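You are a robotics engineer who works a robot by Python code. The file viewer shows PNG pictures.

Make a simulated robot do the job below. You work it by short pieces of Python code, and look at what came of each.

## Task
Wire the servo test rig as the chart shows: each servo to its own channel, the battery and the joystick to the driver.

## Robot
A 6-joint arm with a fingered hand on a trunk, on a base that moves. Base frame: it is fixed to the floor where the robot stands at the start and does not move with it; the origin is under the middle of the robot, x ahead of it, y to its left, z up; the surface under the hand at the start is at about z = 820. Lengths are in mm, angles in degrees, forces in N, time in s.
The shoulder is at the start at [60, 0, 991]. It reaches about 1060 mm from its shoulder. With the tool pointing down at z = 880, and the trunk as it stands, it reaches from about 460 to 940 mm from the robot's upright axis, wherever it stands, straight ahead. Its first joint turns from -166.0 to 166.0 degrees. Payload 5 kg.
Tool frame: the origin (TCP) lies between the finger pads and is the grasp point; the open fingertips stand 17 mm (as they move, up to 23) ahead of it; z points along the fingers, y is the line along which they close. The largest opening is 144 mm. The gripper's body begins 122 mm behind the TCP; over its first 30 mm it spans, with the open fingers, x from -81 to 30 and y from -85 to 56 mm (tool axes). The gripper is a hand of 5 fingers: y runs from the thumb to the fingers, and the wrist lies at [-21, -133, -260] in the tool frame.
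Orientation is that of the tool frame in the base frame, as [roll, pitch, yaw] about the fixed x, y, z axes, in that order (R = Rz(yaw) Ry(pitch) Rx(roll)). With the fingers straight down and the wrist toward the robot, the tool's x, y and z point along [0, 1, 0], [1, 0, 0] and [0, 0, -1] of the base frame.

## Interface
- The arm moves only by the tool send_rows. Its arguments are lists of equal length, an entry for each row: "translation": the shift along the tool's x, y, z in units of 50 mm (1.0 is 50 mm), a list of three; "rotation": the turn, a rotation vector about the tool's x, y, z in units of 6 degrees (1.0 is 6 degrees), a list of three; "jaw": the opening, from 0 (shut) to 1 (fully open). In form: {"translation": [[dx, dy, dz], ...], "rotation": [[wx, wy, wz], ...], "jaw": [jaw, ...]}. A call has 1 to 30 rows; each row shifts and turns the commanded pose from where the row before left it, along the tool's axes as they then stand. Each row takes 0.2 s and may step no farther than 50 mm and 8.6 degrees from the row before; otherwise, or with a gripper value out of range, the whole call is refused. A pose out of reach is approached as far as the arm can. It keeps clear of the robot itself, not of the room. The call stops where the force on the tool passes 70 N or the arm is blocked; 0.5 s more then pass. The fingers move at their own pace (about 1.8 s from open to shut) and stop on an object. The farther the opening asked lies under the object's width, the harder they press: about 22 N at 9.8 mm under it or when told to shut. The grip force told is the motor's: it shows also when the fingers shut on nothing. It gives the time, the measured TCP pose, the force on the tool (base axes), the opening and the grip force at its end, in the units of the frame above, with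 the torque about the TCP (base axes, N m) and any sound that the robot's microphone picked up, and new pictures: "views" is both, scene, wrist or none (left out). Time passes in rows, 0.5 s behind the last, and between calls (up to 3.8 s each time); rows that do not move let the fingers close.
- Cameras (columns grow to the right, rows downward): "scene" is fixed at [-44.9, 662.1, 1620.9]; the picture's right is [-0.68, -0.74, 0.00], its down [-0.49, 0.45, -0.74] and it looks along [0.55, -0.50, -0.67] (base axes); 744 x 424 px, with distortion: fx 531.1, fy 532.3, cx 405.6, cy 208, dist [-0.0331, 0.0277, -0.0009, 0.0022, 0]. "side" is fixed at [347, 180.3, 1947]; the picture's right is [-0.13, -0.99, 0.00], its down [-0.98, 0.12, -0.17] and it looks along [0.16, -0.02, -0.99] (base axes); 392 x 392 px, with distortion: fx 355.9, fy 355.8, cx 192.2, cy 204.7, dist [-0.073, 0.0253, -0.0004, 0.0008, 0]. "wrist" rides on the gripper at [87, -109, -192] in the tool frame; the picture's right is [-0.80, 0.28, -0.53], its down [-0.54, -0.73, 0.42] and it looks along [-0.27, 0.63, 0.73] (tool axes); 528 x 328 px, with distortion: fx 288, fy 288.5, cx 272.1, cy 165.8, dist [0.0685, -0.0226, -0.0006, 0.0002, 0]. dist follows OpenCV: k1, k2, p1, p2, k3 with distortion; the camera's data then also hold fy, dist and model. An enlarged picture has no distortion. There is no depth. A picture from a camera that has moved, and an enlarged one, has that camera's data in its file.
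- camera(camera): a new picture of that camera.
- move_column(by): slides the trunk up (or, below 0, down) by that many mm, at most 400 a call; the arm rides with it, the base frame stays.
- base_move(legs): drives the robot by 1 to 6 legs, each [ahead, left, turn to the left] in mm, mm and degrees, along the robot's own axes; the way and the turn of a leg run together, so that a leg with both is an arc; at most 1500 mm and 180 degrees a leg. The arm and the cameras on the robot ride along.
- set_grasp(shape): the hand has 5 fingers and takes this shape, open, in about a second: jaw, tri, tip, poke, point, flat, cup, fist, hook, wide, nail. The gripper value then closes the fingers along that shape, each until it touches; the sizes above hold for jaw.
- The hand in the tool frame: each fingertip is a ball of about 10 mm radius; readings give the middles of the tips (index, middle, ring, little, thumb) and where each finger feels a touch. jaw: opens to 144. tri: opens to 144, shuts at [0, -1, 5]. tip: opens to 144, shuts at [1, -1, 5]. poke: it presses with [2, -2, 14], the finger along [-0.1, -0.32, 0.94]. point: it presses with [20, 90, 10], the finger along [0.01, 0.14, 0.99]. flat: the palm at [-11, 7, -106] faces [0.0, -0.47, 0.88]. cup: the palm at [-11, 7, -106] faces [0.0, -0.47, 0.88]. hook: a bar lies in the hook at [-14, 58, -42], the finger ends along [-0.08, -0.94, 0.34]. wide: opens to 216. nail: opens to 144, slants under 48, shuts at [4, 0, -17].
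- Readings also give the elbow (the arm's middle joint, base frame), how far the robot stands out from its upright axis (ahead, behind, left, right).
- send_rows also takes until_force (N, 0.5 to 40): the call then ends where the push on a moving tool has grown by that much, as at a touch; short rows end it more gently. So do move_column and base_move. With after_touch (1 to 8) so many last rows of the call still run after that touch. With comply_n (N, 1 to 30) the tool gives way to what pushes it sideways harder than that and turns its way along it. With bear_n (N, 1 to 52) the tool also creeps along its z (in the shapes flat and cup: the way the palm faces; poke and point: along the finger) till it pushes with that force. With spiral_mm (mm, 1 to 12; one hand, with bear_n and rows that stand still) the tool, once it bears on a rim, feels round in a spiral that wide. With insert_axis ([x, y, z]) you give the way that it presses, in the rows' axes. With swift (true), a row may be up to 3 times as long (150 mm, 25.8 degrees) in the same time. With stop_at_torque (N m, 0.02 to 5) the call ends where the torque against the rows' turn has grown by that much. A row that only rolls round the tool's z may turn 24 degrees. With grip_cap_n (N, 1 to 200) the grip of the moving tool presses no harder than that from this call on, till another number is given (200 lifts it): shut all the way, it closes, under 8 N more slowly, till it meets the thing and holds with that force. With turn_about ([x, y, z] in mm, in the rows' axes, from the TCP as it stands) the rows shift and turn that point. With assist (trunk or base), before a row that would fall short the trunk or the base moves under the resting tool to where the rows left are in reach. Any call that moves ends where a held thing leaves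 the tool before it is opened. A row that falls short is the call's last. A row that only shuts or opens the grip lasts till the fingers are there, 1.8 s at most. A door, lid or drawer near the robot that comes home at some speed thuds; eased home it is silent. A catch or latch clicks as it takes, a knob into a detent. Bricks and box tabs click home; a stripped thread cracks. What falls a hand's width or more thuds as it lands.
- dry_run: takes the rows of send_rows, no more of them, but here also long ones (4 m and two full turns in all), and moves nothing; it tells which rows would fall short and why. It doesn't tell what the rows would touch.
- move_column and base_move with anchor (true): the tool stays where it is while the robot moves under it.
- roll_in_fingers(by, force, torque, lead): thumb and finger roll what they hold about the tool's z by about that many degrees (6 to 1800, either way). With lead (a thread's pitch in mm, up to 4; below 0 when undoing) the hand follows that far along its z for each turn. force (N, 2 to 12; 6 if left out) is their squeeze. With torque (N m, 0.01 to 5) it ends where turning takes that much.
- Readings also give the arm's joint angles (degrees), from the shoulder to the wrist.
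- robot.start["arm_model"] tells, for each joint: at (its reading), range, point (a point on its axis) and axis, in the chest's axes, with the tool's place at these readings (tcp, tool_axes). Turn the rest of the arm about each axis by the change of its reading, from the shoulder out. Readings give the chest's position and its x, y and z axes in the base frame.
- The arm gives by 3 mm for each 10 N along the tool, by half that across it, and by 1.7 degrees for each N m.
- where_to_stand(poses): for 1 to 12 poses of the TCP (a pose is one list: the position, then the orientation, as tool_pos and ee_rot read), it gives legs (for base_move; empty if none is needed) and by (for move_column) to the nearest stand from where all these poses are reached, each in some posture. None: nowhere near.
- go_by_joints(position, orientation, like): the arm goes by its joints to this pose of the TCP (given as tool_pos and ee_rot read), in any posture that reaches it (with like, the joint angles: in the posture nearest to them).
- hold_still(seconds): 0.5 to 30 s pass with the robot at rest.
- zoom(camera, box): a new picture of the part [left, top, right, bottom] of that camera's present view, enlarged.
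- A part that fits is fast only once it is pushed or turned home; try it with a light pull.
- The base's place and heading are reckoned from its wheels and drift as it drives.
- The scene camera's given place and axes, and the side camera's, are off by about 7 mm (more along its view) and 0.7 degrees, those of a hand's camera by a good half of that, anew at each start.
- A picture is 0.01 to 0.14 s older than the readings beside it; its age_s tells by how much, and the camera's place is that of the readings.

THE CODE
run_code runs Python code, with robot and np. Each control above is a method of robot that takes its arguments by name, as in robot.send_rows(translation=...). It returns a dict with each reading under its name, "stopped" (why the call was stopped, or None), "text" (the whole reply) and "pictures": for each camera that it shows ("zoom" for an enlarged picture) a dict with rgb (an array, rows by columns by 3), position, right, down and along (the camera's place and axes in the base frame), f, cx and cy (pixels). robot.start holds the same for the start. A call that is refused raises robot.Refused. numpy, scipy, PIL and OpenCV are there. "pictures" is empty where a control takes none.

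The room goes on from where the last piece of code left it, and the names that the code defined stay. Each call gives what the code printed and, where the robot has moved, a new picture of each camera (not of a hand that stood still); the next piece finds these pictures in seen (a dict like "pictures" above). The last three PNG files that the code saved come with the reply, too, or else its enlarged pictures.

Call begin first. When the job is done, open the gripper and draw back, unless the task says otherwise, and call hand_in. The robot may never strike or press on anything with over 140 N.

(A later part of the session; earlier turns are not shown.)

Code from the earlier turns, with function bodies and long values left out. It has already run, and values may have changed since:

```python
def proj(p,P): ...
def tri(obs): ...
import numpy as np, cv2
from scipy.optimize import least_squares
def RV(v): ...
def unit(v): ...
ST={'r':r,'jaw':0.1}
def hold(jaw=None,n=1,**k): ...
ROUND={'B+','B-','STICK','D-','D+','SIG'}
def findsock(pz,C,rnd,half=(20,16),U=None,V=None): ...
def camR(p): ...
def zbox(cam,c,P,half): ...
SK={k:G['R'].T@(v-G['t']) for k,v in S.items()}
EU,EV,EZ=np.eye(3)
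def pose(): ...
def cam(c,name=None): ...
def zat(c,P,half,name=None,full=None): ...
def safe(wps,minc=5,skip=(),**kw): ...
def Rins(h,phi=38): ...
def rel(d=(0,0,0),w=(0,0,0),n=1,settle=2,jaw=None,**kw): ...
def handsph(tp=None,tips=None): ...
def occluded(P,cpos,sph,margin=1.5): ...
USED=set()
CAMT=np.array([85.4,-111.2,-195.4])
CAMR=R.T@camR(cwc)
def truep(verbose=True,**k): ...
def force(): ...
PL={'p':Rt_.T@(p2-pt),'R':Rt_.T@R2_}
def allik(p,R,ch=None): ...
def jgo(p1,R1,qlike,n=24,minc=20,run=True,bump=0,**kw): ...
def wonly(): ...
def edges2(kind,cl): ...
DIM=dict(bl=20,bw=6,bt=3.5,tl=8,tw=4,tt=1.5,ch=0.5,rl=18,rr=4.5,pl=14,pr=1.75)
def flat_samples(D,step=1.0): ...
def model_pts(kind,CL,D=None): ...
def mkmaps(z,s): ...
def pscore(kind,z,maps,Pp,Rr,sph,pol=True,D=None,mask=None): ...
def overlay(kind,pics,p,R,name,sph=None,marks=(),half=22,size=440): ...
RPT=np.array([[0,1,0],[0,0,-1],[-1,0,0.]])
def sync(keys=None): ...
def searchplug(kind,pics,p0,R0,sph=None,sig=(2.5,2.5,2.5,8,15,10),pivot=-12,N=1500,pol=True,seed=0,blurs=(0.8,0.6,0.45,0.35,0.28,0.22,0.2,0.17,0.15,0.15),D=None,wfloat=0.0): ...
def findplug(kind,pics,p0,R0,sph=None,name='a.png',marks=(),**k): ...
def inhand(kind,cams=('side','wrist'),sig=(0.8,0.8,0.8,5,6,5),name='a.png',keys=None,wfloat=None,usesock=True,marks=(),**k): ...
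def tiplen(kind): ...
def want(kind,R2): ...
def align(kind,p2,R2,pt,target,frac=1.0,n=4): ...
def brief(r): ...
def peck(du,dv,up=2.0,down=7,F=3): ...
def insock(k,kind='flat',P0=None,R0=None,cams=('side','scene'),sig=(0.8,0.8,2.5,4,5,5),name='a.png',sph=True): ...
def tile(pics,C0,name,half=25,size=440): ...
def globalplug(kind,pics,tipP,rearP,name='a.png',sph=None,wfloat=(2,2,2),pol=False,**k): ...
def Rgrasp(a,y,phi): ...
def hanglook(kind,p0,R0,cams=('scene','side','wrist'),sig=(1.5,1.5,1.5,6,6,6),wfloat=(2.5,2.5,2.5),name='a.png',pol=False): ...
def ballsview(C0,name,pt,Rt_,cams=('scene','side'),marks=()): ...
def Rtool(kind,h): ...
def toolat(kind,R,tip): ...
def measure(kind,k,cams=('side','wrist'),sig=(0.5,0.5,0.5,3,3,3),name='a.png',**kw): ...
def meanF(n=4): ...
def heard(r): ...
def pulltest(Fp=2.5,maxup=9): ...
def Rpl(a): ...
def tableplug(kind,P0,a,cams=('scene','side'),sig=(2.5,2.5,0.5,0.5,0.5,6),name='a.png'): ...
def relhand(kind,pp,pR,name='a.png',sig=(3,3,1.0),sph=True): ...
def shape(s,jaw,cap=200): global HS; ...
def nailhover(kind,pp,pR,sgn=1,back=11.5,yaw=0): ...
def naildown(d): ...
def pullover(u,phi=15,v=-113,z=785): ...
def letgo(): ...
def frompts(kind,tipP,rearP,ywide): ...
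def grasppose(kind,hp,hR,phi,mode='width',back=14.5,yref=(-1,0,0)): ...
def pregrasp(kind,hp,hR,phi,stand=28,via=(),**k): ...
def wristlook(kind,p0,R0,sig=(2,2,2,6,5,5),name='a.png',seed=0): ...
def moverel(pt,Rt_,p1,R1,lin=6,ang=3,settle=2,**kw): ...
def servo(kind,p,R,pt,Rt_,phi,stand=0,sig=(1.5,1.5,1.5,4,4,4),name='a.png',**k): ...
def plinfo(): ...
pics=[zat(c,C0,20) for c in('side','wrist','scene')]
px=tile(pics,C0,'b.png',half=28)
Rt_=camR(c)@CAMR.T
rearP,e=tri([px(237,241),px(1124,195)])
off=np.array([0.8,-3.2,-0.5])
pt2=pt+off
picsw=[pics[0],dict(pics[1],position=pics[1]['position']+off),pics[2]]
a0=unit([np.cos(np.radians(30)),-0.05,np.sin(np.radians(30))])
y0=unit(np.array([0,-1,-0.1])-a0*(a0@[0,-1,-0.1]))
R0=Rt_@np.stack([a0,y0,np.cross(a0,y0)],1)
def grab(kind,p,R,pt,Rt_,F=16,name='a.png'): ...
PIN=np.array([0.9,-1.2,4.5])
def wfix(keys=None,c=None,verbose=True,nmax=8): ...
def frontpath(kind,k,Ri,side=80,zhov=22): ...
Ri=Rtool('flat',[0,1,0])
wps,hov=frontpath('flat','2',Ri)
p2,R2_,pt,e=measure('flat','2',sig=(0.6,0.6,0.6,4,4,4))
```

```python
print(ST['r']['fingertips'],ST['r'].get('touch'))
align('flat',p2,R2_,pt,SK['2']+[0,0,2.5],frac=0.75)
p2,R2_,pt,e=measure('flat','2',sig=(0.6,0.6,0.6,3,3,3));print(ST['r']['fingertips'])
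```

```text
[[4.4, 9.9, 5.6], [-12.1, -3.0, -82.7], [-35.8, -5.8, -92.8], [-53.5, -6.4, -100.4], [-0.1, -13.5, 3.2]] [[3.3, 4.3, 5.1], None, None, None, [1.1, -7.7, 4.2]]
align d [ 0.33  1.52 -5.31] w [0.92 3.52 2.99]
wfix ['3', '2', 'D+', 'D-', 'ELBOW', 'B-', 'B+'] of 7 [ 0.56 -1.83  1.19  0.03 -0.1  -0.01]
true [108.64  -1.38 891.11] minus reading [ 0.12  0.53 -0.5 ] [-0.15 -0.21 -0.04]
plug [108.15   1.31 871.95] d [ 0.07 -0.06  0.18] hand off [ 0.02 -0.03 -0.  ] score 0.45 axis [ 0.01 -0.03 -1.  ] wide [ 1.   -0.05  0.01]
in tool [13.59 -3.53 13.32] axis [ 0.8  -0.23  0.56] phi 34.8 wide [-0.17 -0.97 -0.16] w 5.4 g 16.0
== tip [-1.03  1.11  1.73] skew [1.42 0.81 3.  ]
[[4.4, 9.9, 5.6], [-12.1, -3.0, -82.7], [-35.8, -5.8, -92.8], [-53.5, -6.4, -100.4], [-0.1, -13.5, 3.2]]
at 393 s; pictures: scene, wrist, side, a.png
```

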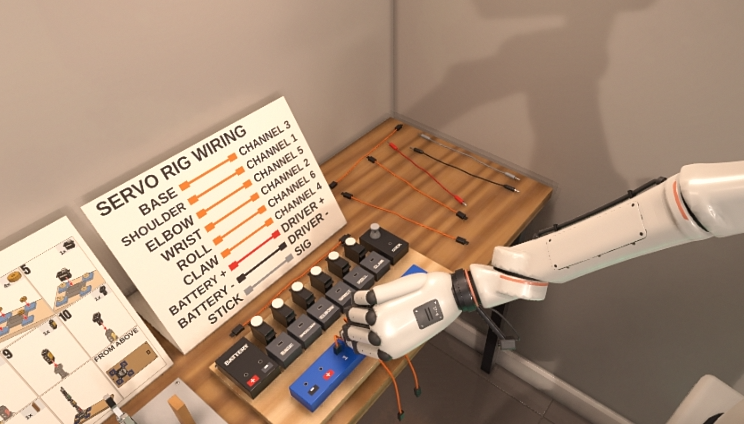

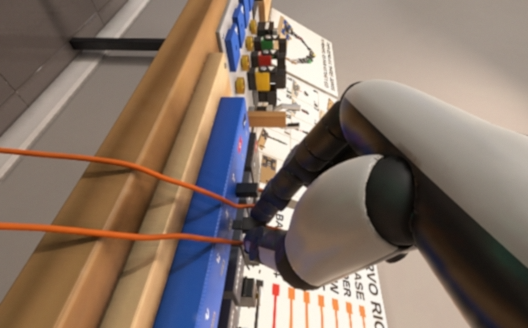

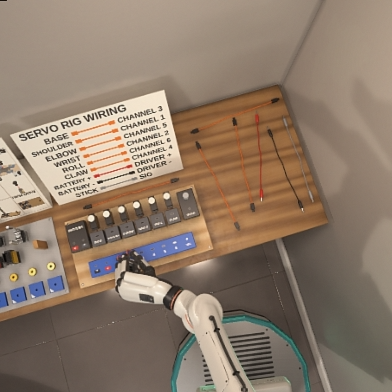

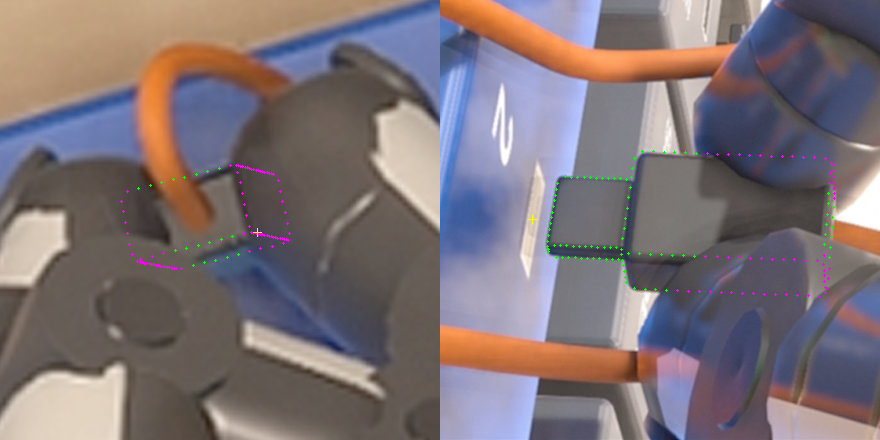

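```python
def centre(kind,k,e,tol=0.45,n=4,h=2.0,**kw):
    out=None
    for i in range(n):
        if np.hypot(*e[:2])<tol: break
        rel([-e[0],-e[1],max(0,h-0.8-e[2])]);out=measure(kind,k,sig=(0.4,0.4,0.4,2,2,2),**kw);e=out[3]
    return e
def touchdown(kind,k,e,F=4,**kw):
    D=e[2]+tiplen(kind)-1;n=min(30,int(D/0.5))
    r=rel([0,0,-D],n=n,settle=0,until_force=F);brief(r)
    return measure(kind,k,sig=(0.7,0.7,0.7,3,3,3),**kw)
e=centre('flat','2',e,name='b.png')
p2,R2_,pt,e=touchdown('flat','2',e)
```

```text
wfix ['3', '2', 'D+', 'D-', 'ELBOW', 'B-', 'B+'] of 7 [ 1.76 -0.81  0.4   0.01 -0.1  -0.04]
true [109.72  -2.85 891.26] minus reading [-0.6   1.6   0.15] [-0.14 -0.21 -0.01]
plug [109.35  -0.17 872.03] d [ 0.15 -0.05 -0.08] hand off [ 0.09 -0.03 -0.08] score 0.45 axis [ 0.02 -0.02 -1.  ] wide [ 1.   -0.06  0.02]
in tool [13.59 -3.59 13.3 ] axis [ 0.79 -0.23  0.56] phi 35.3 wide [-0.16 -0.97 -0.17] w 5.4 g 15.3
== tip [ 0.2  -0.31  1.8 ] skew [0.89 0.95 3.37]
z 889.5 p [110.45  -4.27] F [-0.05 -0.3   2.5 ] w 5.4 g 16.0 touch [[1.3, 5.2, 5.9], None, None, None, [1.0, -7.2, 3.8]] | stopped in row 11: the force on the tool changed by as much as was asked; the commanded pose now lies on the row's line, as far along as the tool got | []
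wfix ['3', 'D+', 'D-', 'B-'] of 6 [-0.53 -0.71  0.33  0.08  0.05 -0.13]
true [109.15  -3.68 888.41] minus reading [-1.3   0.59 -1.1 ] [-0.09 -0.19 -0.03]
plug [109.26  -0.76 869.57] d [0.57 0.19 0.32] hand off [ 0.16  0.06 -0.08] score 0.44 axis [ 0.03 -0.03 -1.  ] wide [ 1.   -0.05  0.04]
in tool [13.12 -3.89 13.13] axis [ 0.8  -0.25  0.55] phi 34.3 wide [-0.18 -0.97 -0.17] w 5.4 g 16.0
== tip [ 0.25 -1.02 -0.64] skew [1.76 2.05 3.14]
at 397 s; pictures: scene, wrist, side, b.png, a.png
```

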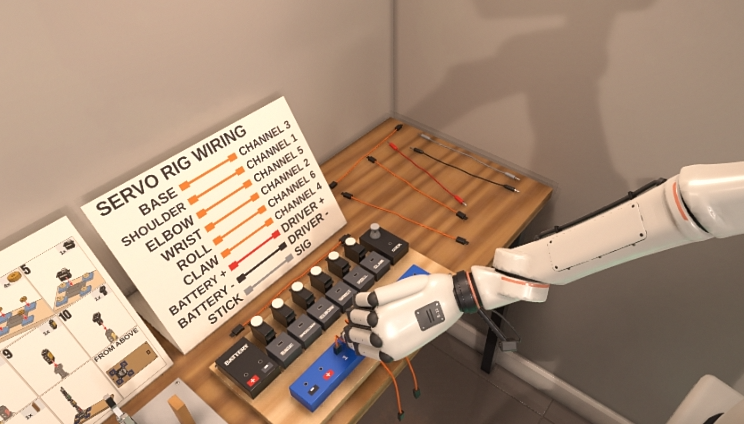

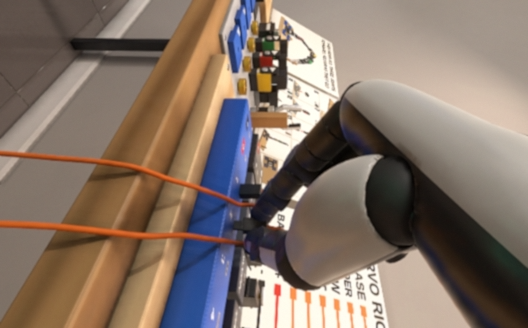

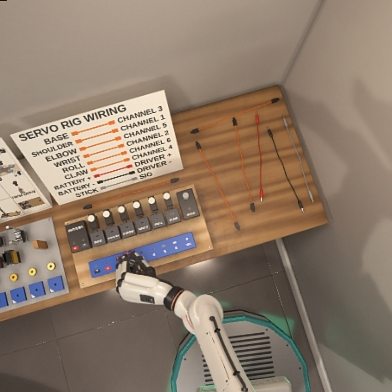

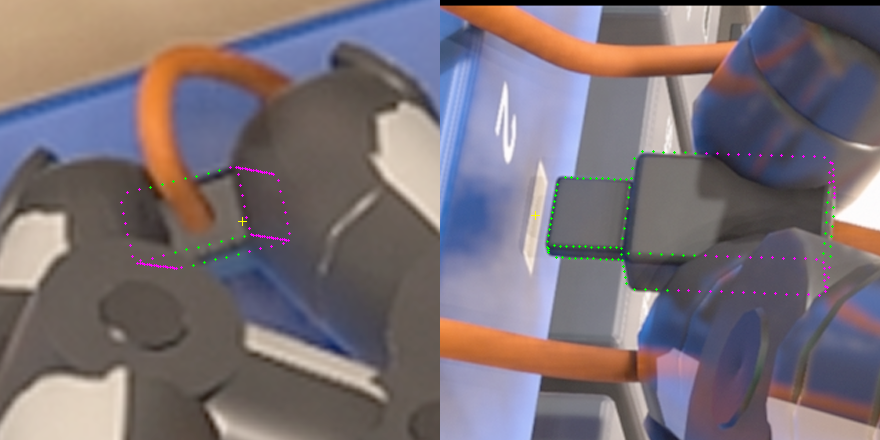

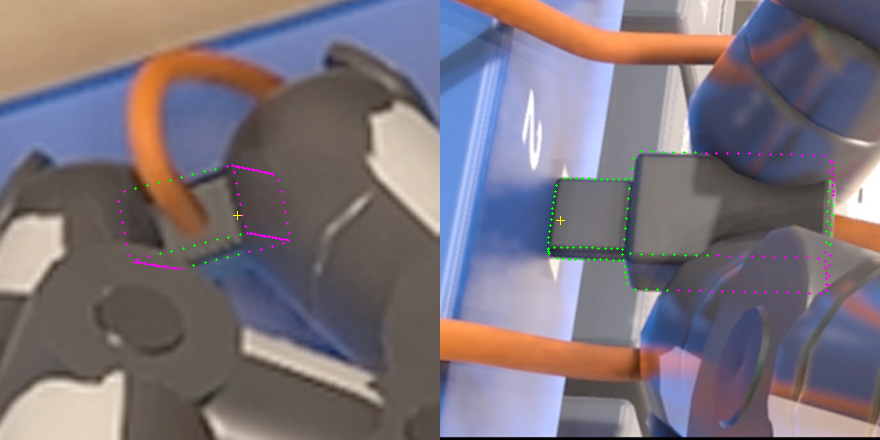

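```python
CW={'side':3.0,'scene':2.0,'wrist':1.0}
_ps=pscore
def pscore(kind,z,*a,**k):
    s,t=_ps(kind,z,*a,**k);w_=CW[z['cam']];return s*w_,t*w_
rel([0,0,3]);r=rel([-0.3,1.5,0])
p2,R2_,pt,e=measure('flat','2',sig=(1,1,1,4,4,4))
```

```text
wfix ['3', '2', 'D+', 'D-', 'ELBOW', 'B-', 'B+'] of 7 [ 0.31 -0.39  0.57  0.08 -0.06 -0.03]
true [108.57  -1.53 890.85] minus reading [-0.58  1.4   0.14] [-0.15 -0.23 -0.02]
plug [109.13   1.34 871.82] d [ 0.6   0.03 -0.27] hand off [ 0.42  0.1  -0.08] score 0.4 axis [ 0.03 -0.02 -1.  ] wide [ 1.   -0.05  0.03]
in tool [13.27 -4.12 13.17] axis [ 0.79 -0.25  0.56] phi 35.4 wide [-0.18 -0.97 -0.17] w 5.4 g 16.2
== tip [0.1  1.22 1.6 ] skew [0.81 1.9  2.97]
at 398 s; pictures: scene, wrist, side, a.png
```

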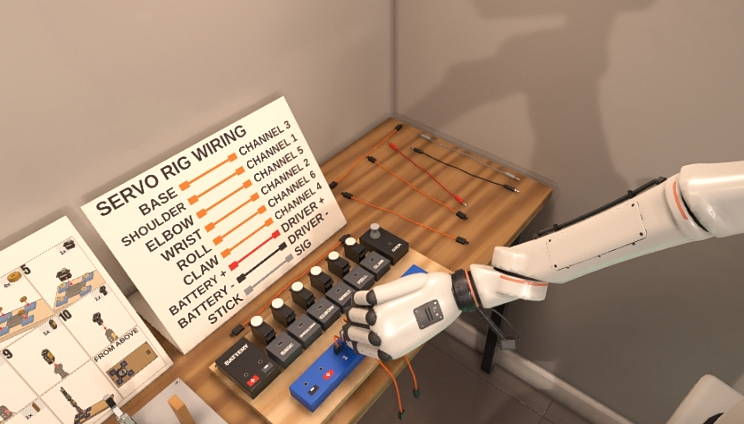

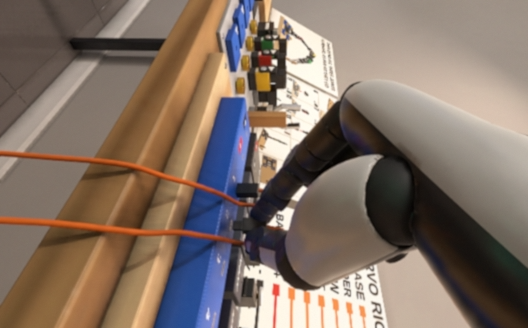

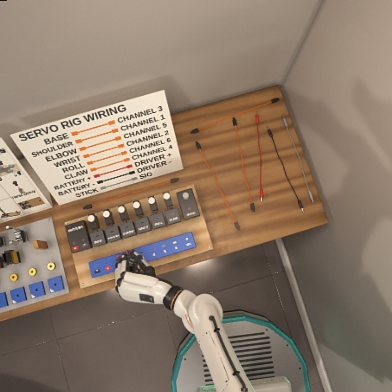

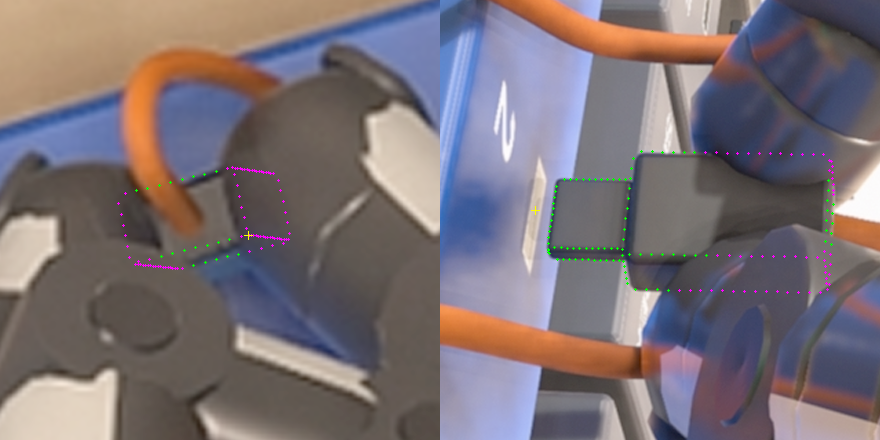

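```python
rel([-0.1,-0.8,0])
p2,R2_,pt,e=touchdown('flat','2',e)
```

```text
z 888.0 p [108.53  -3.64] F [0.3  0.56 1.4 ] w 5.4 g 16.3 touch [[1.9, 4.5, 5.2], None, None, None, [-0.2, -7.2, 4.6]] | stopped in row 11: the force on the tool changed by as much as was asked; the commanded pose now lies on the row's line, as far along as the tool got | []
wfix ['3', 'D+', 'D-', 'ELBOW', 'B-'] of 6 [ 0.1  -0.97  0.68  0.07 -0.03  0.01]
true [108.91  -3.28 888.35] minus reading [0.38 0.37 0.34] [-0.12 -0.18 -0.04]
plug [109.38  -0.11 869.73] d [0.34 0.37 0.33] hand off [0.16 0.12 0.  ] score 0.39 axis [ 0.04 -0.01 -1.  ] wide [ 1.   -0.03  0.04]
in tool [12.84 -4.22 13.17] axis [ 0.78 -0.26  0.56] phi 35.7 wide [-0.2  -0.97 -0.16] w 5.4 g 16.3
== tip [ 0.45 -0.2  -0.49] skew [0.5  2.57 1.81]
at 402 s; pictures: scene, wrist, side, a.png
```

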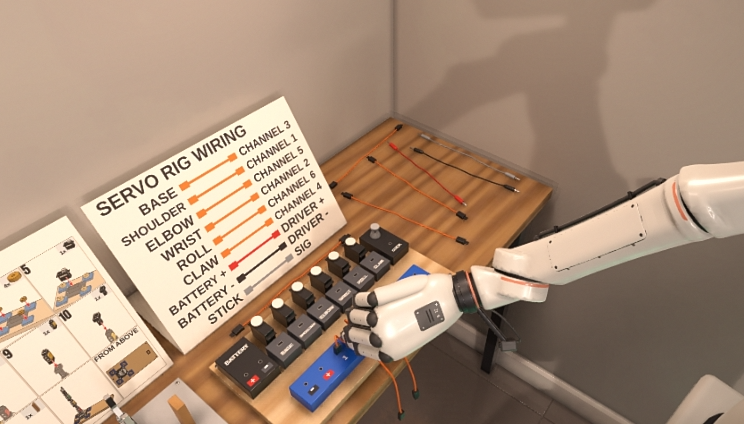

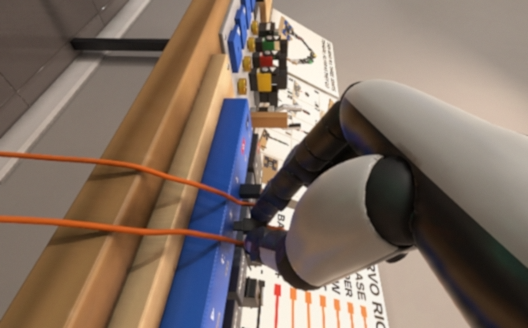

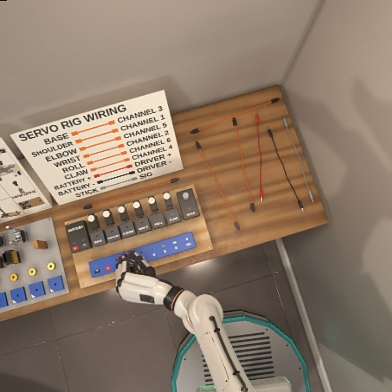

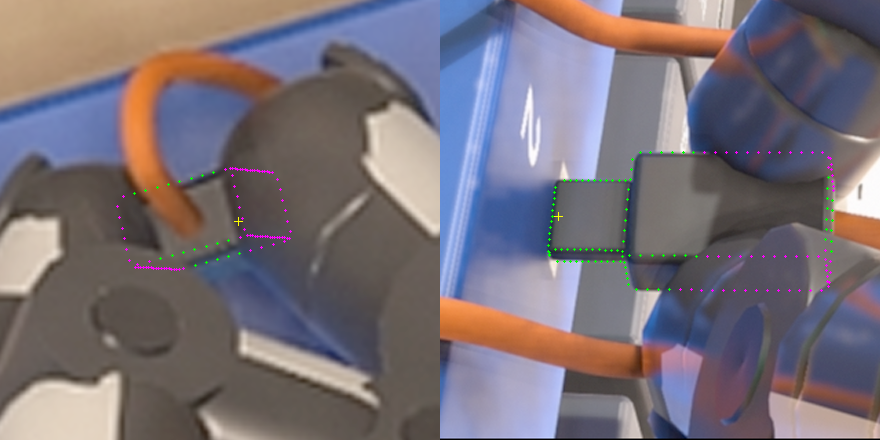

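```python
dn=(pose()[1].T@-EZ).tolist()
r=hold(n=5,bear_n=10,spiral_mm=2,insert_axis=dn);brief(r);print(r['text'].split('chest axes')[1])
p2,R2_,pt,e=measure('flat','2',sig=(1,1,1,4,5,5))
```

```text
z 882.9 p [103.4   -3.38] F [1.45 0.16 2.9 ] w 4.4 g 15.8 touch [[1.2, 5.4, 5.3], None, None, None, [-2.0, -7.1, 4.7]] | stopped in row 5: it sank and bears again, or is held from two sides; the commanded pose is now the measured one | ['mean force: [-0.15, 0.33, 5.4]', 'the tool went since the first touch: [-0.7, 5.5, -4.8]', 'stopped in row 5: it sank and bears again, or is held from two sides; the commanded pose is now the measured one']
: [[1.0, -0.0035, -0.0007], [0.0035, 1.0, -0.0008], [0.0007, 0.0008, 1.0]]
stopped in row 5: it sank and bears again, or is held from two sides; the commanded pose is now the measured one
wfix ['3', 'D+', 'D-', 'ELBOW'] of 5 [-0.25 -0.96  0.6   0.07 -0.08  0.04]
true [103.03  -2.79 882.77] minus reading [-0.37  0.59 -0.14] [-0.21 -0.13 -0.07]
plug [105.9    2.75 867.49] d [2.3 2.3 3.3] hand off [-0.02 -0.1   0.02] score 0.35 axis [ 0.24  0.13 -0.96] wide [ 0.97 -0.02  0.24]
in tool [ 8.42 -5.77 13.05] axis [ 0.65 -0.42  0.63] phi 44.4 wide [-0.35 -0.9  -0.25] w 4.4 g 15.8
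== tip [-1.51  3.78 -2.43] skew [-7.79 13.88  0.35]
at 415 s; pictures: scene, wrist, side, a.png
```

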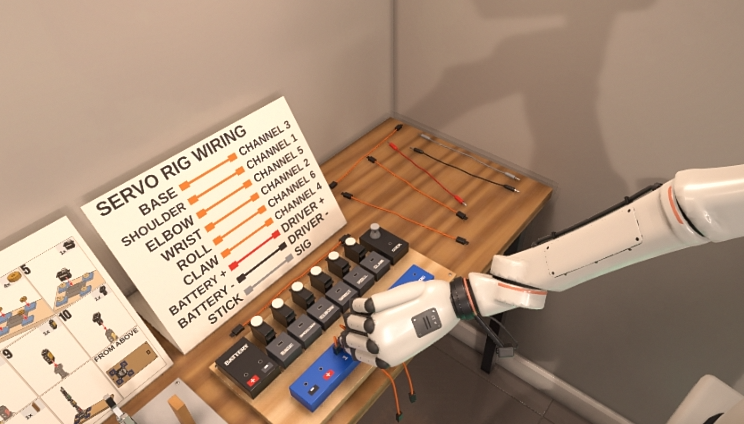

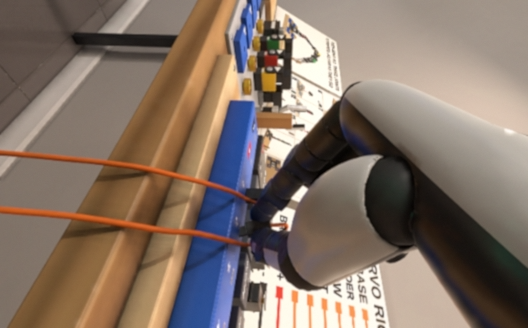

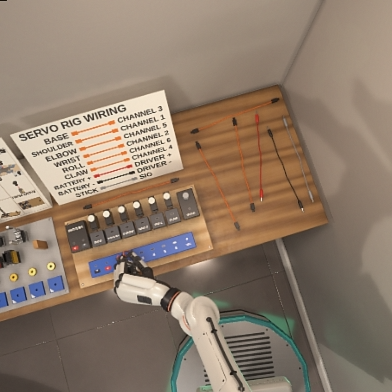

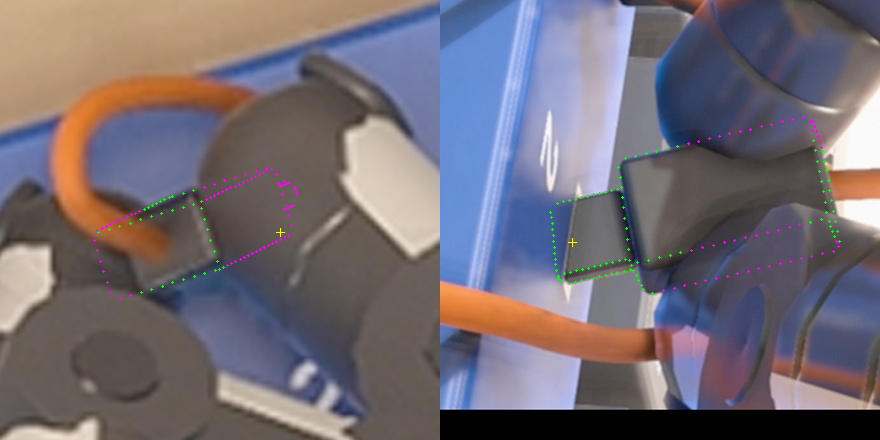

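```python
r=rel([5.5,0.5,0.8],n=8,settle=1);brief(r)
p2,R2_=findplug('flat',[truep()[2](zat('wrist',SK['2']+[0,0,8],20)),zat('side',SK['2']+[0,0,8],20)],SK['2']+[0,0,6],RPT,handsph(),sig=(0.4,0.3,1,2,5,5),pivot=6,pol=False,marks=[SK['2']]);print(p2+7.8*R2_[:,0]-SK['2'],ST['r']['fingertips'])
```

```text
z 884.0 p [107.58  -2.67] F [-3.2   0.85  5.1 ] w 4.9 g 16.1 touch [[2.2, 4.7, 4.6], None, None, None, [-1.5, -6.2, 3.8]] | None | []
wfix ['3', 'D+', 'D-', 'ELBOW'] of 5 [ 0.21 -0.87  0.22  0.03  0.01  0.03]
true [107.08  -2.46 884.06] minus reading [-0.5   0.21  0.05] [-0.1  -0.21 -0.21]
plug [108.28   0.92 868.16] d [-1.01  0.91 -0.26] hand off [0. 0. 0.] score 0.28 axis [ 0.13 -0.03 -0.99] wide [ 0.99 -0.08  0.14]
[ 0.04  0.67 -1.99] [[4.4, 9.9, 5.6], [-12.1, -3.0, -82.7], [-35.8, -5.8, -92.8], [-53.5, -6.4, -100.4], [-4.1, -13.4, 3.2]]
at 417 s; pictures: scene, wrist, side, a.png
```

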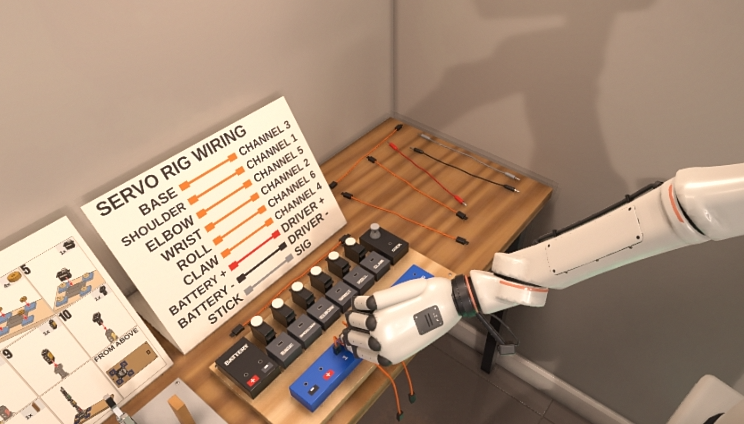

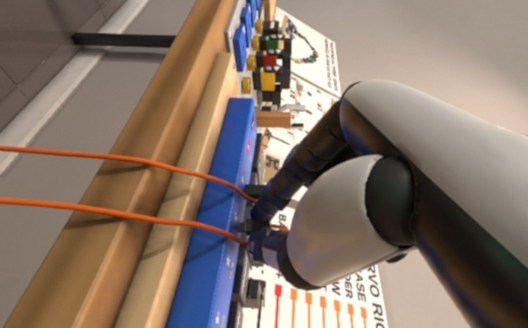

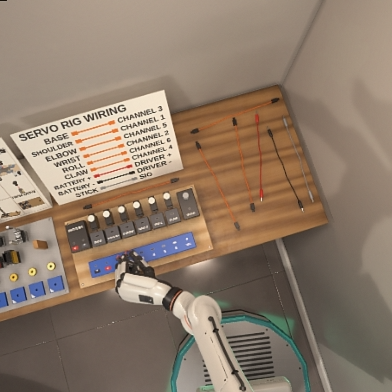

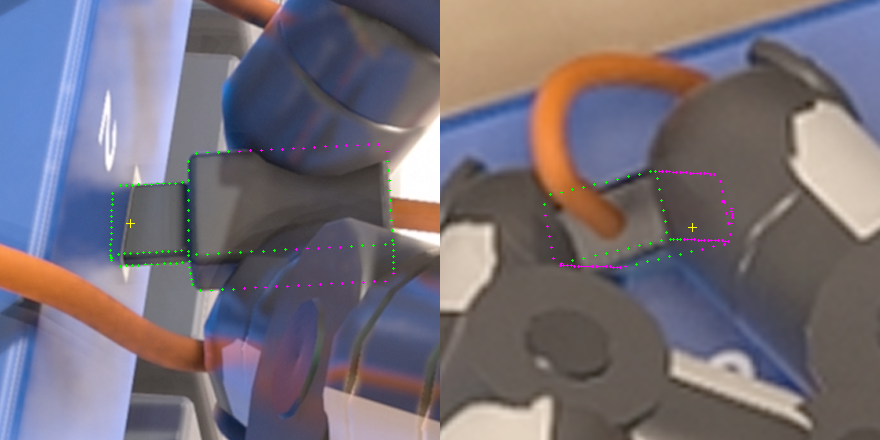

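```python
def sockfit(kind,k,P0=None,R0=None,name='a.png',cams=('wrist','side'),h=5,sig=(0.3,0.3,2,2,4,4)):
    cw=truep(verbose=False)[2];C0=SK[k]+[0,0,10]
    pics=[cw(zat(c,C0,20)) if c=='wrist' else zat(c,C0,20) for c in cams];pics=[z for z in pics if z is not None]
    D=dict(DIM);L=tiplen(kind)
    P0=SK[k]+[0,0,h];R0=RPT if R0 is None else R0;P0=SK[k]-h*R0[:,0]
    if kind=='flat': D['tl']=max(h,1.7)
    else: D['pl']=max(h,2)
    p2,R2=findplug(kind,pics,P0,R0,handsph(),sig=sig,pivot=h,pol=False,marks=[SK[k]],name=name,D=D,wfloat=0.0 if cw.n>=3 else np.array([1,1,1.]))
    print('== shoulder height',round(p2[2]-SK[k][2],2),'lean of top (u,v) deg',-np.degrees(R2[:2,0]),'F',force(),'n',cw.n);return p2,R2
def swing(k,w,d=(0,0,0),n=4):
    p,R=pose();dR=RV(w);return moverel(p,R,SK[k]+dR@(p-SK[k])+d,dR@R,lin=0.8,ang=1.0,settle=1)
r=swing('2',[0,4.5,0],[1,0,0]);brief(r)
r=rel([0,0,-3],n=6,settle=0,until_force=5);brief(r)
p2,R2_=sockfit('flat','2',h=4);print(ST['r']['fingertips'])
```

```text
z 885.0 p [110.26  -3.63] F [-3.42  0.79  4.5 ] w 4.9 g 16.1 touch [[2.3, 4.7, 6.2], None, None, None, [-0.7, -5.9, 4.2]] | None | []
z 884.5 p [109.76  -3.55] F [-1.92  0.63  0.8 ] w 4.6 g 16.4 touch [[1.4, 5.5, 4.8], None, None, None, [-1.5, -6.5, 4.3]] | stopped in row 6: the force on the tool changed by as much as was asked; the commanded pose now lies on the row's line, as far along as the tool got | []
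plug [109.39  -1.38 866.01] d [ 0.1  -1.39 -0.41] hand off [-0.05 -1.63  0.  ] score 0.27 axis [ 0.06 -0.11 -0.99] wide [ 1.   -0.07  0.06]
== shoulder height 3.59 lean of top (u,v) deg [-3.19  6.06] F [-1.92  0.63  0.8 ] n 1
[[4.4, 9.9, 5.6], [-12.1, -3.0, -82.7], [-35.8, -5.8, -92.8], [-53.5, -6.4, -100.4], [-3.4, -14.8, 2.6]]
at 420 s; pictures: scene, wrist, side, a.png
```

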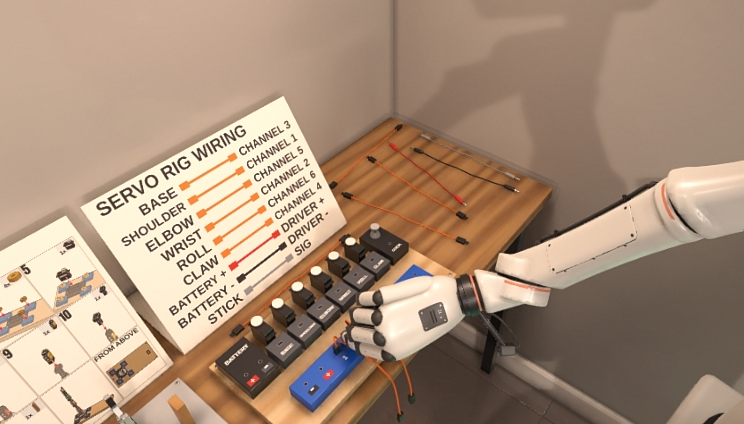

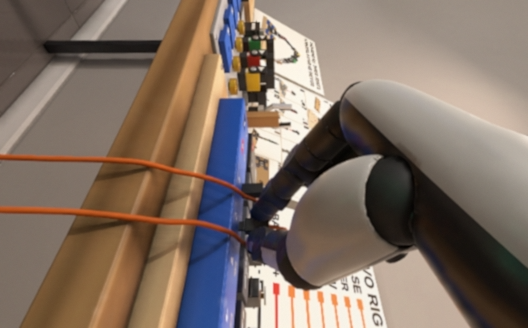

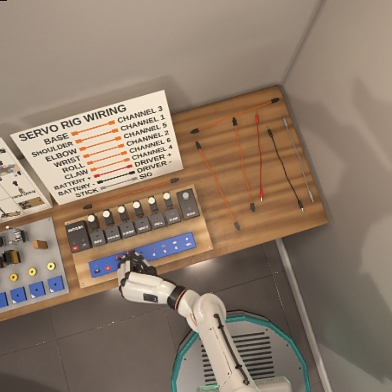

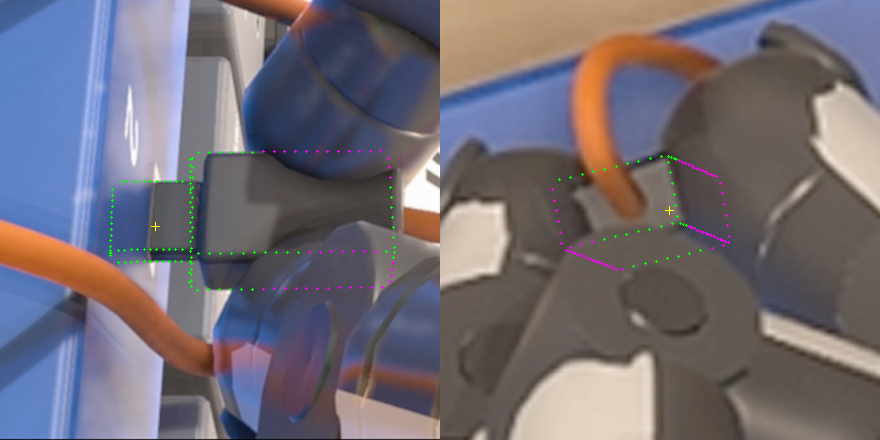

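```python
r=rel([0,0,-8],n=16,settle=0,until_force=10);brief(r)
zat('wrist',SK['2']+[0,0,10],20,'a.png');zat('side',SK['2']+[0,0,10],20,'b.png');print(ST['r']['fingertips'])
```

```text
z 880.0 p [110.22  -5.05] F [-3.01  0.21  8.3 ] w 4.6 g 16.3 touch [[2.5, 5.1, 5.9], None, None, None, [-1.6, -5.4, 4.5]] | None | []
[[3.1, 9.8, 6.1], [-12.1, -3.0, -82.7], [-35.8, -5.8, -92.8], [-53.5, -6.4, -100.4], [-4.1, -12.6, 3.3]]
at 424 s; pictures: scene, wrist, side, a.png, b.png
```

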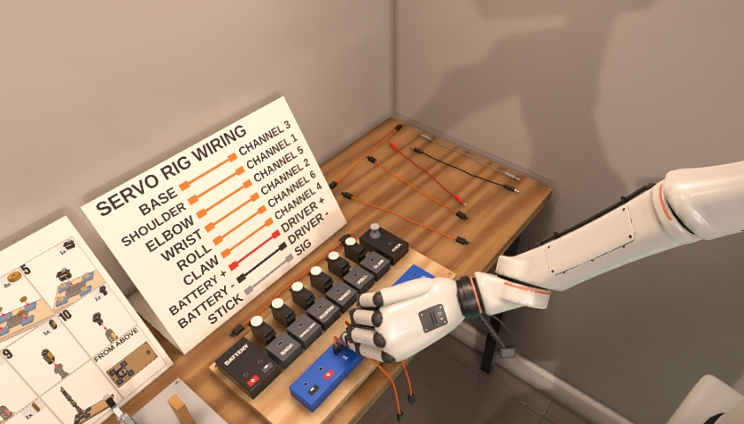

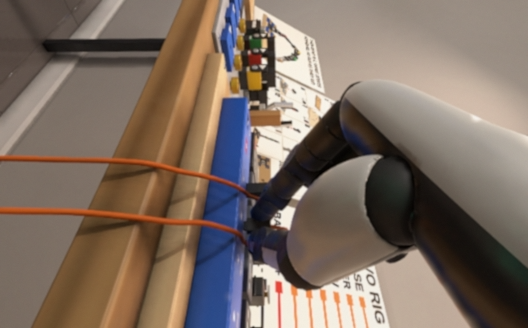

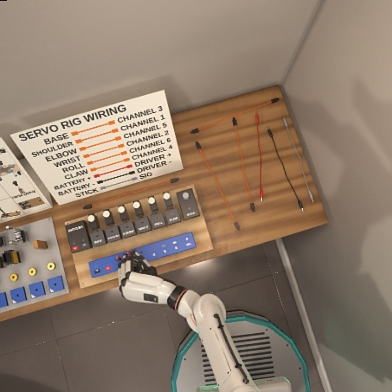

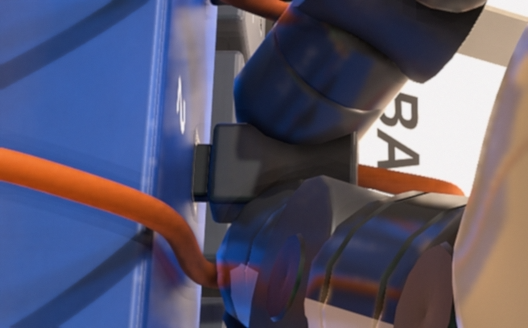

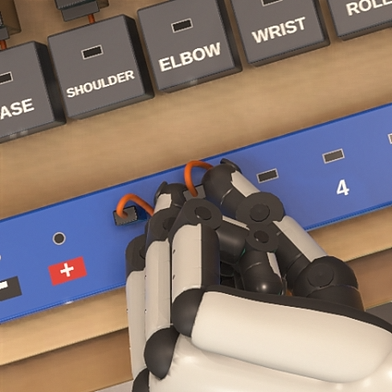

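```python
rel([0.5,0,3.5],n=2);hold(0.11,n=2);print(ST['r']['fingertips'],ST['r']['width'],force())
p,R=pose();Pc=SK['2']+[0,0,2.3+16.5]
Rn=Rins([0,1,0],36)@RV([0,0,0]);Rn=RV([0,3,0])@Rn
c=cam('wrist');print(p+R@PIN,Pc)
r=moverel(p,R,p+R@PIN+[0,0,2.5]-Rn@PIN,Rn,lin=2,ang=2);brief(r)
pt,Rt_,cw=truep();print('pinch',pt+Rt_@PIN-Pc)
p2,R2_=sockfit('flat','2',h=2.3)
```

```text
[[0.3, 19.2, 5.7], [-11.7, -5.9, -67.0], [-34.9, -9.5, -78.9], [-51.8, -11.4, -88.3], [-0.3, -18.9, 4.1]] 17.3 [-0.39  0.68  3.8 ]
[110.54   0.71 879.06] [109.28   0.01 881.22]
z 881.5 p [110.98  -4.77] F [ 0.87  0.36 -0.1 ] w 15.6 g 0.1 touch [[0.8, 31.4, 0.3], None, None, None, None] | None | ['mean force: [-0.43, -0.54, 0.85]']
wfix ['4', '3', 'D+', 'D-'] of 5 [-0.62 -0.45  0.64  0.02 -0.06  0.02]
true [110.58  -3.05 881.17] minus reading [-0.39  1.72 -0.34] [-0.02 -0.06 -0.06]
pinch [ 2.33  0.04 -3.49]
plug [109.99  -0.34 864.34] d [ 0.71 -0.35 -0.38] hand off [0. 0. 0.] score 0.39 axis [-0.06 -0.06 -1.  ] wide [ 1.   -0.02 -0.06]
== shoulder height 1.92 lean of top (u,v) deg [3.23 3.48] F [ 0.87  0.36 -0.1 ] n 4
at 441 s; pictures: scene, wrist, side, a.png
```

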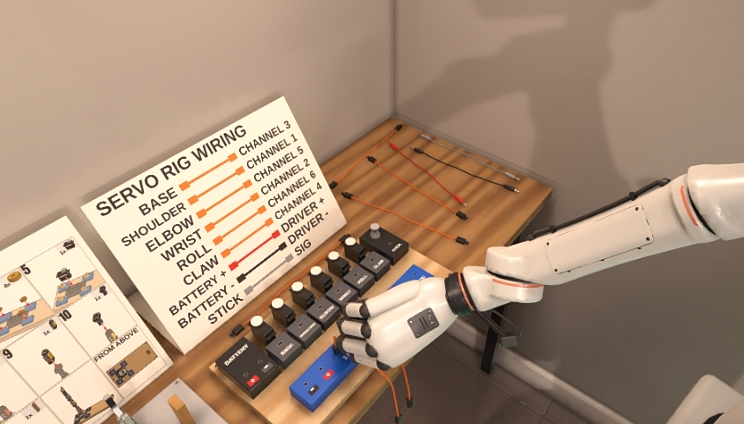

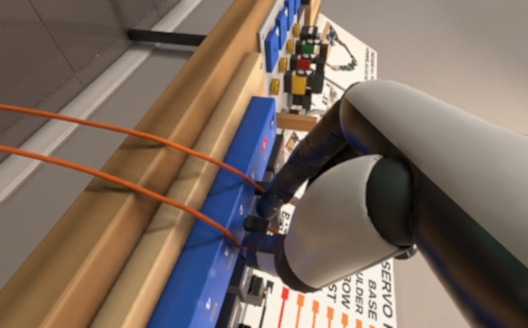

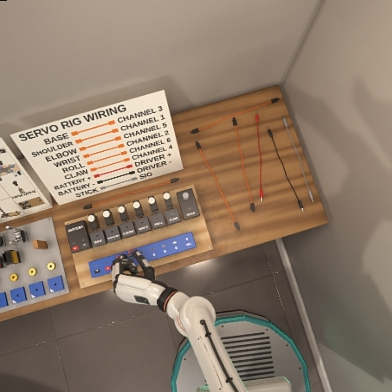

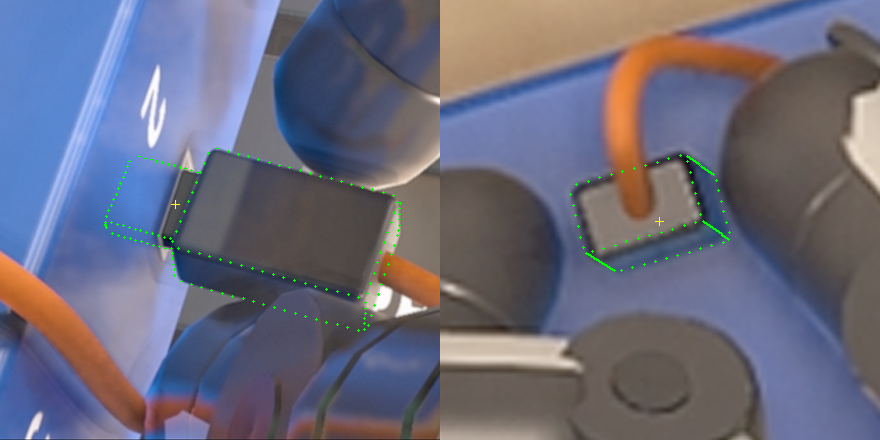

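```python
rel([-0.7,0.5,3.0]);r=hold(0.0,n=4,grip_cap_n=18);brief(r)
def pushhome(D=9,F=12,lat=(0,0)):
    r=rel([lat[0],lat[1],-D],n=int(D/0.5),settle=0,until_force=F);brief(r);h=heard(r)
    r=hold(n=2);h+=heard(r);return h
print(pushhome(8,12,(-0.7,-0.7)))
zat('wrist',SK['2']+[0,0,10],20,'a.png');print(ST['r']['fingertips'],force())
```

```text
z 884.5 p [110.77  -3.62] F [-1.02 -0.64  0.6 ] w 0.6 g 17.8 touch [[0.4, 5.7, 7.4], None, None, None, [-0.1, -6.0, 4.7]] | None | ['mean force: [-0.47, 0.51, 0.08]']
z 881.9 p [107.81  -3.72] F [-0.61 -1.21  7.3 ] w 0.6 g 18.1 touch [[-0.4, 6.3, 5.3], None, None, None, [-0.6, -6.1, 4.9]] | None | ['heard: snap']
['heard: snap']
[[0.3, 12.7, 7.1], [-11.9, -3.9, -82.6], [-35.9, -7.5, -92.9], [-51.5, -7.6, -99.4], [-1.2, -14.1, 3.4]] [-0.33 -1.36  8.3 ]
at 452 s; pictures: scene, wrist, side, a.png
```

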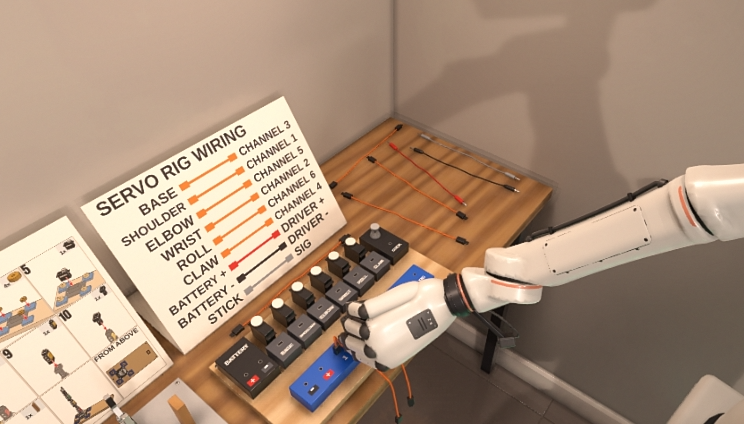

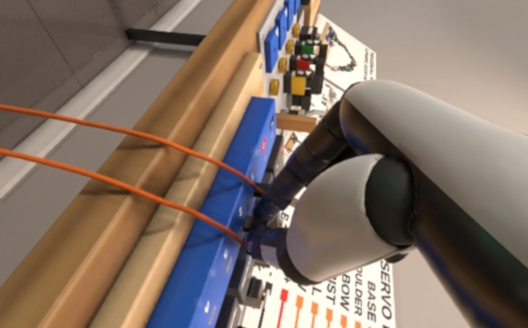

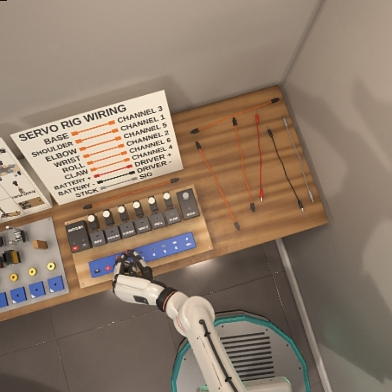

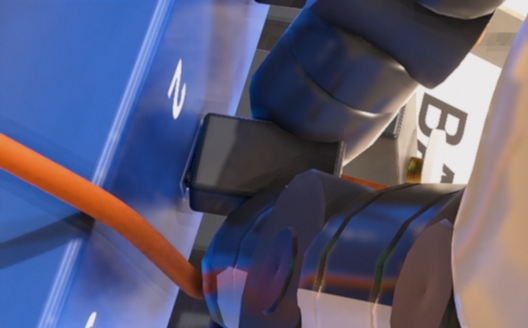

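```python
def pulltest(Fp=2.0,maxup=12):
    up=0;F=meanF(3);log=[]
    while F[2]>-Fp and up<maxup:
        s=float(np.clip((F[2]+Fp)/3.5,0.6,3));r=rel([0,0,s],settle=0);up+=s;h=heard(r);F=meanF(3);log.append((round(up,1),round(F[2],1),*h))
    ok=F[2]<=-Fp;print('pull',ok,log)
    if ok: rel([0,0,F[2]/4],settle=0)
    return ok
def release(k,side=(0,0,0),jaw=0.11):
    r=hold(jaw,n=1);USED.add(k);p,R=pose()
    r=rel(-22*R[:,2]+[0,0,8]+np.array(side),n=6,settle=0,until_force=3.5);brief(r)
    if r['stopped']: return r
    r=rel(-20*R[:,2]+[0,0,45],n=8,settle=0,until_force=3.5);brief(r);return r
r=rel([0,0,-2],n=4,settle=0,until_force=5);brief(r)
if pulltest(): release('2',side=(2,0,0))
zat('side',[130,-60,830],100,'b.png');zat('wrist',SK['2']+[-15,0,10],30,'c.png');
```

```text
z 880.5 p [108.4   -4.43] F [-0.48 -1.64  9.5 ] w 0.6 g 18.6 touch [[0.2, 5.1, 6.2], None, None, None, [-1.7, -6.3, 5.2]] | None | []
pull False [(3.0, np.float64(7.3)), (5.7, np.float64(3.6)), (7.3, np.float64(0.2)), (7.9, np.float64(-0.1)), (8.5, np.float64(0.1)), (9.1, np.float64(-0.0)), (9.7, np.float64(-0.8)), (10.3, np.float64(-0.9)), (10.9, np.float64(-0.7)), (11.5, np.float64(-1.1)), (12.1, np.float64(-0.9))]
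at 468 s; pictures: scene, wrist, side, b.png, c.png
```

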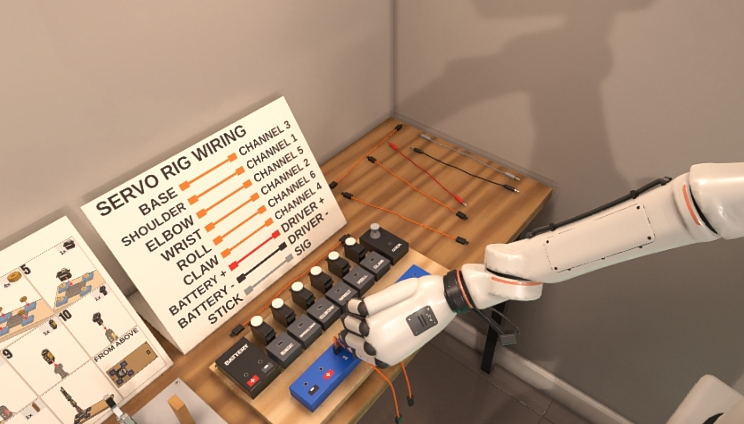

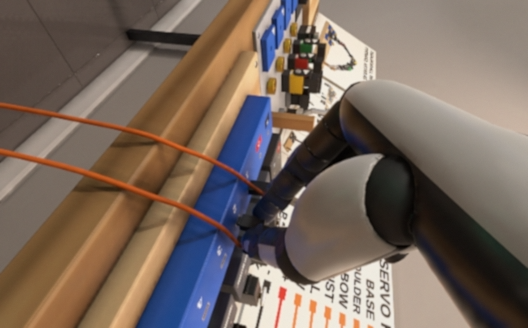

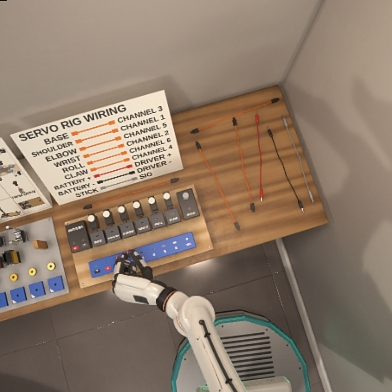

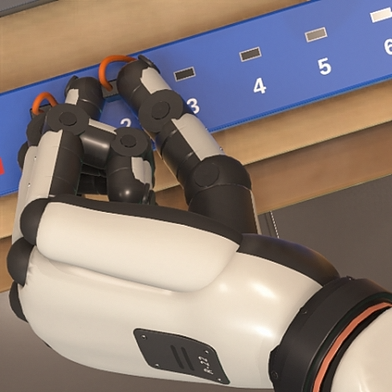

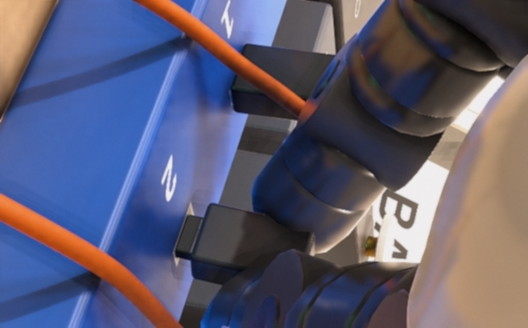

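```python
for i in range(4):
    r=rel([0,0,-4 if i<3 else -3],n=8,settle=0,until_force=12);brief(r)
    if force()[2]>15: break
zat('wrist',SK['2']+[0,0,10],20,'a.png');print(ST['r']['fingertips'],force())
```

```text
z 886.4 p [109.61  -3.83] F [ 0.05 -0.92 -1.3 ] w 0.5 g 18.1 touch [[1.2, 5.9, 6.3], None, None, None, [0.1, -5.8, 5.4]] | None | []
z 883.3 p [107.46  -2.75] F [-0.37 -0.95  5.2 ] w 0.5 g 18.6 touch [[1.4, 5.5, 5.7], None, None, None, [-0.3, -6.4, 5.5]] | None | []
z 880.8 p [107.77  -3.92] F [-1.62 -1.75  7.5 ] w 0.5 g 17.7 touch [[-0.3, 7.3, 5.8], None, None, None, [-2.0, -5.6, 4.8]] | None | []
z 880.3 p [107.07  -3.29] F [-0.09 -2.32 10.2 ] w 0.5 g 17.6 touch [[-0.4, 5.9, 5.7], None, None, None, [-1.9, -5.8, 5.3]] | None | []
[[0.6, 12.4, 6.6], [-11.9, -3.9, -82.6], [-35.9, -7.5, -92.9], [-51.5, -7.6, -99.4], [-3.4, -13.6, 3.6]] [-0.09 -2.32 10.2 ]
at 475 s; pictures: scene, wrist, side, a.png
```

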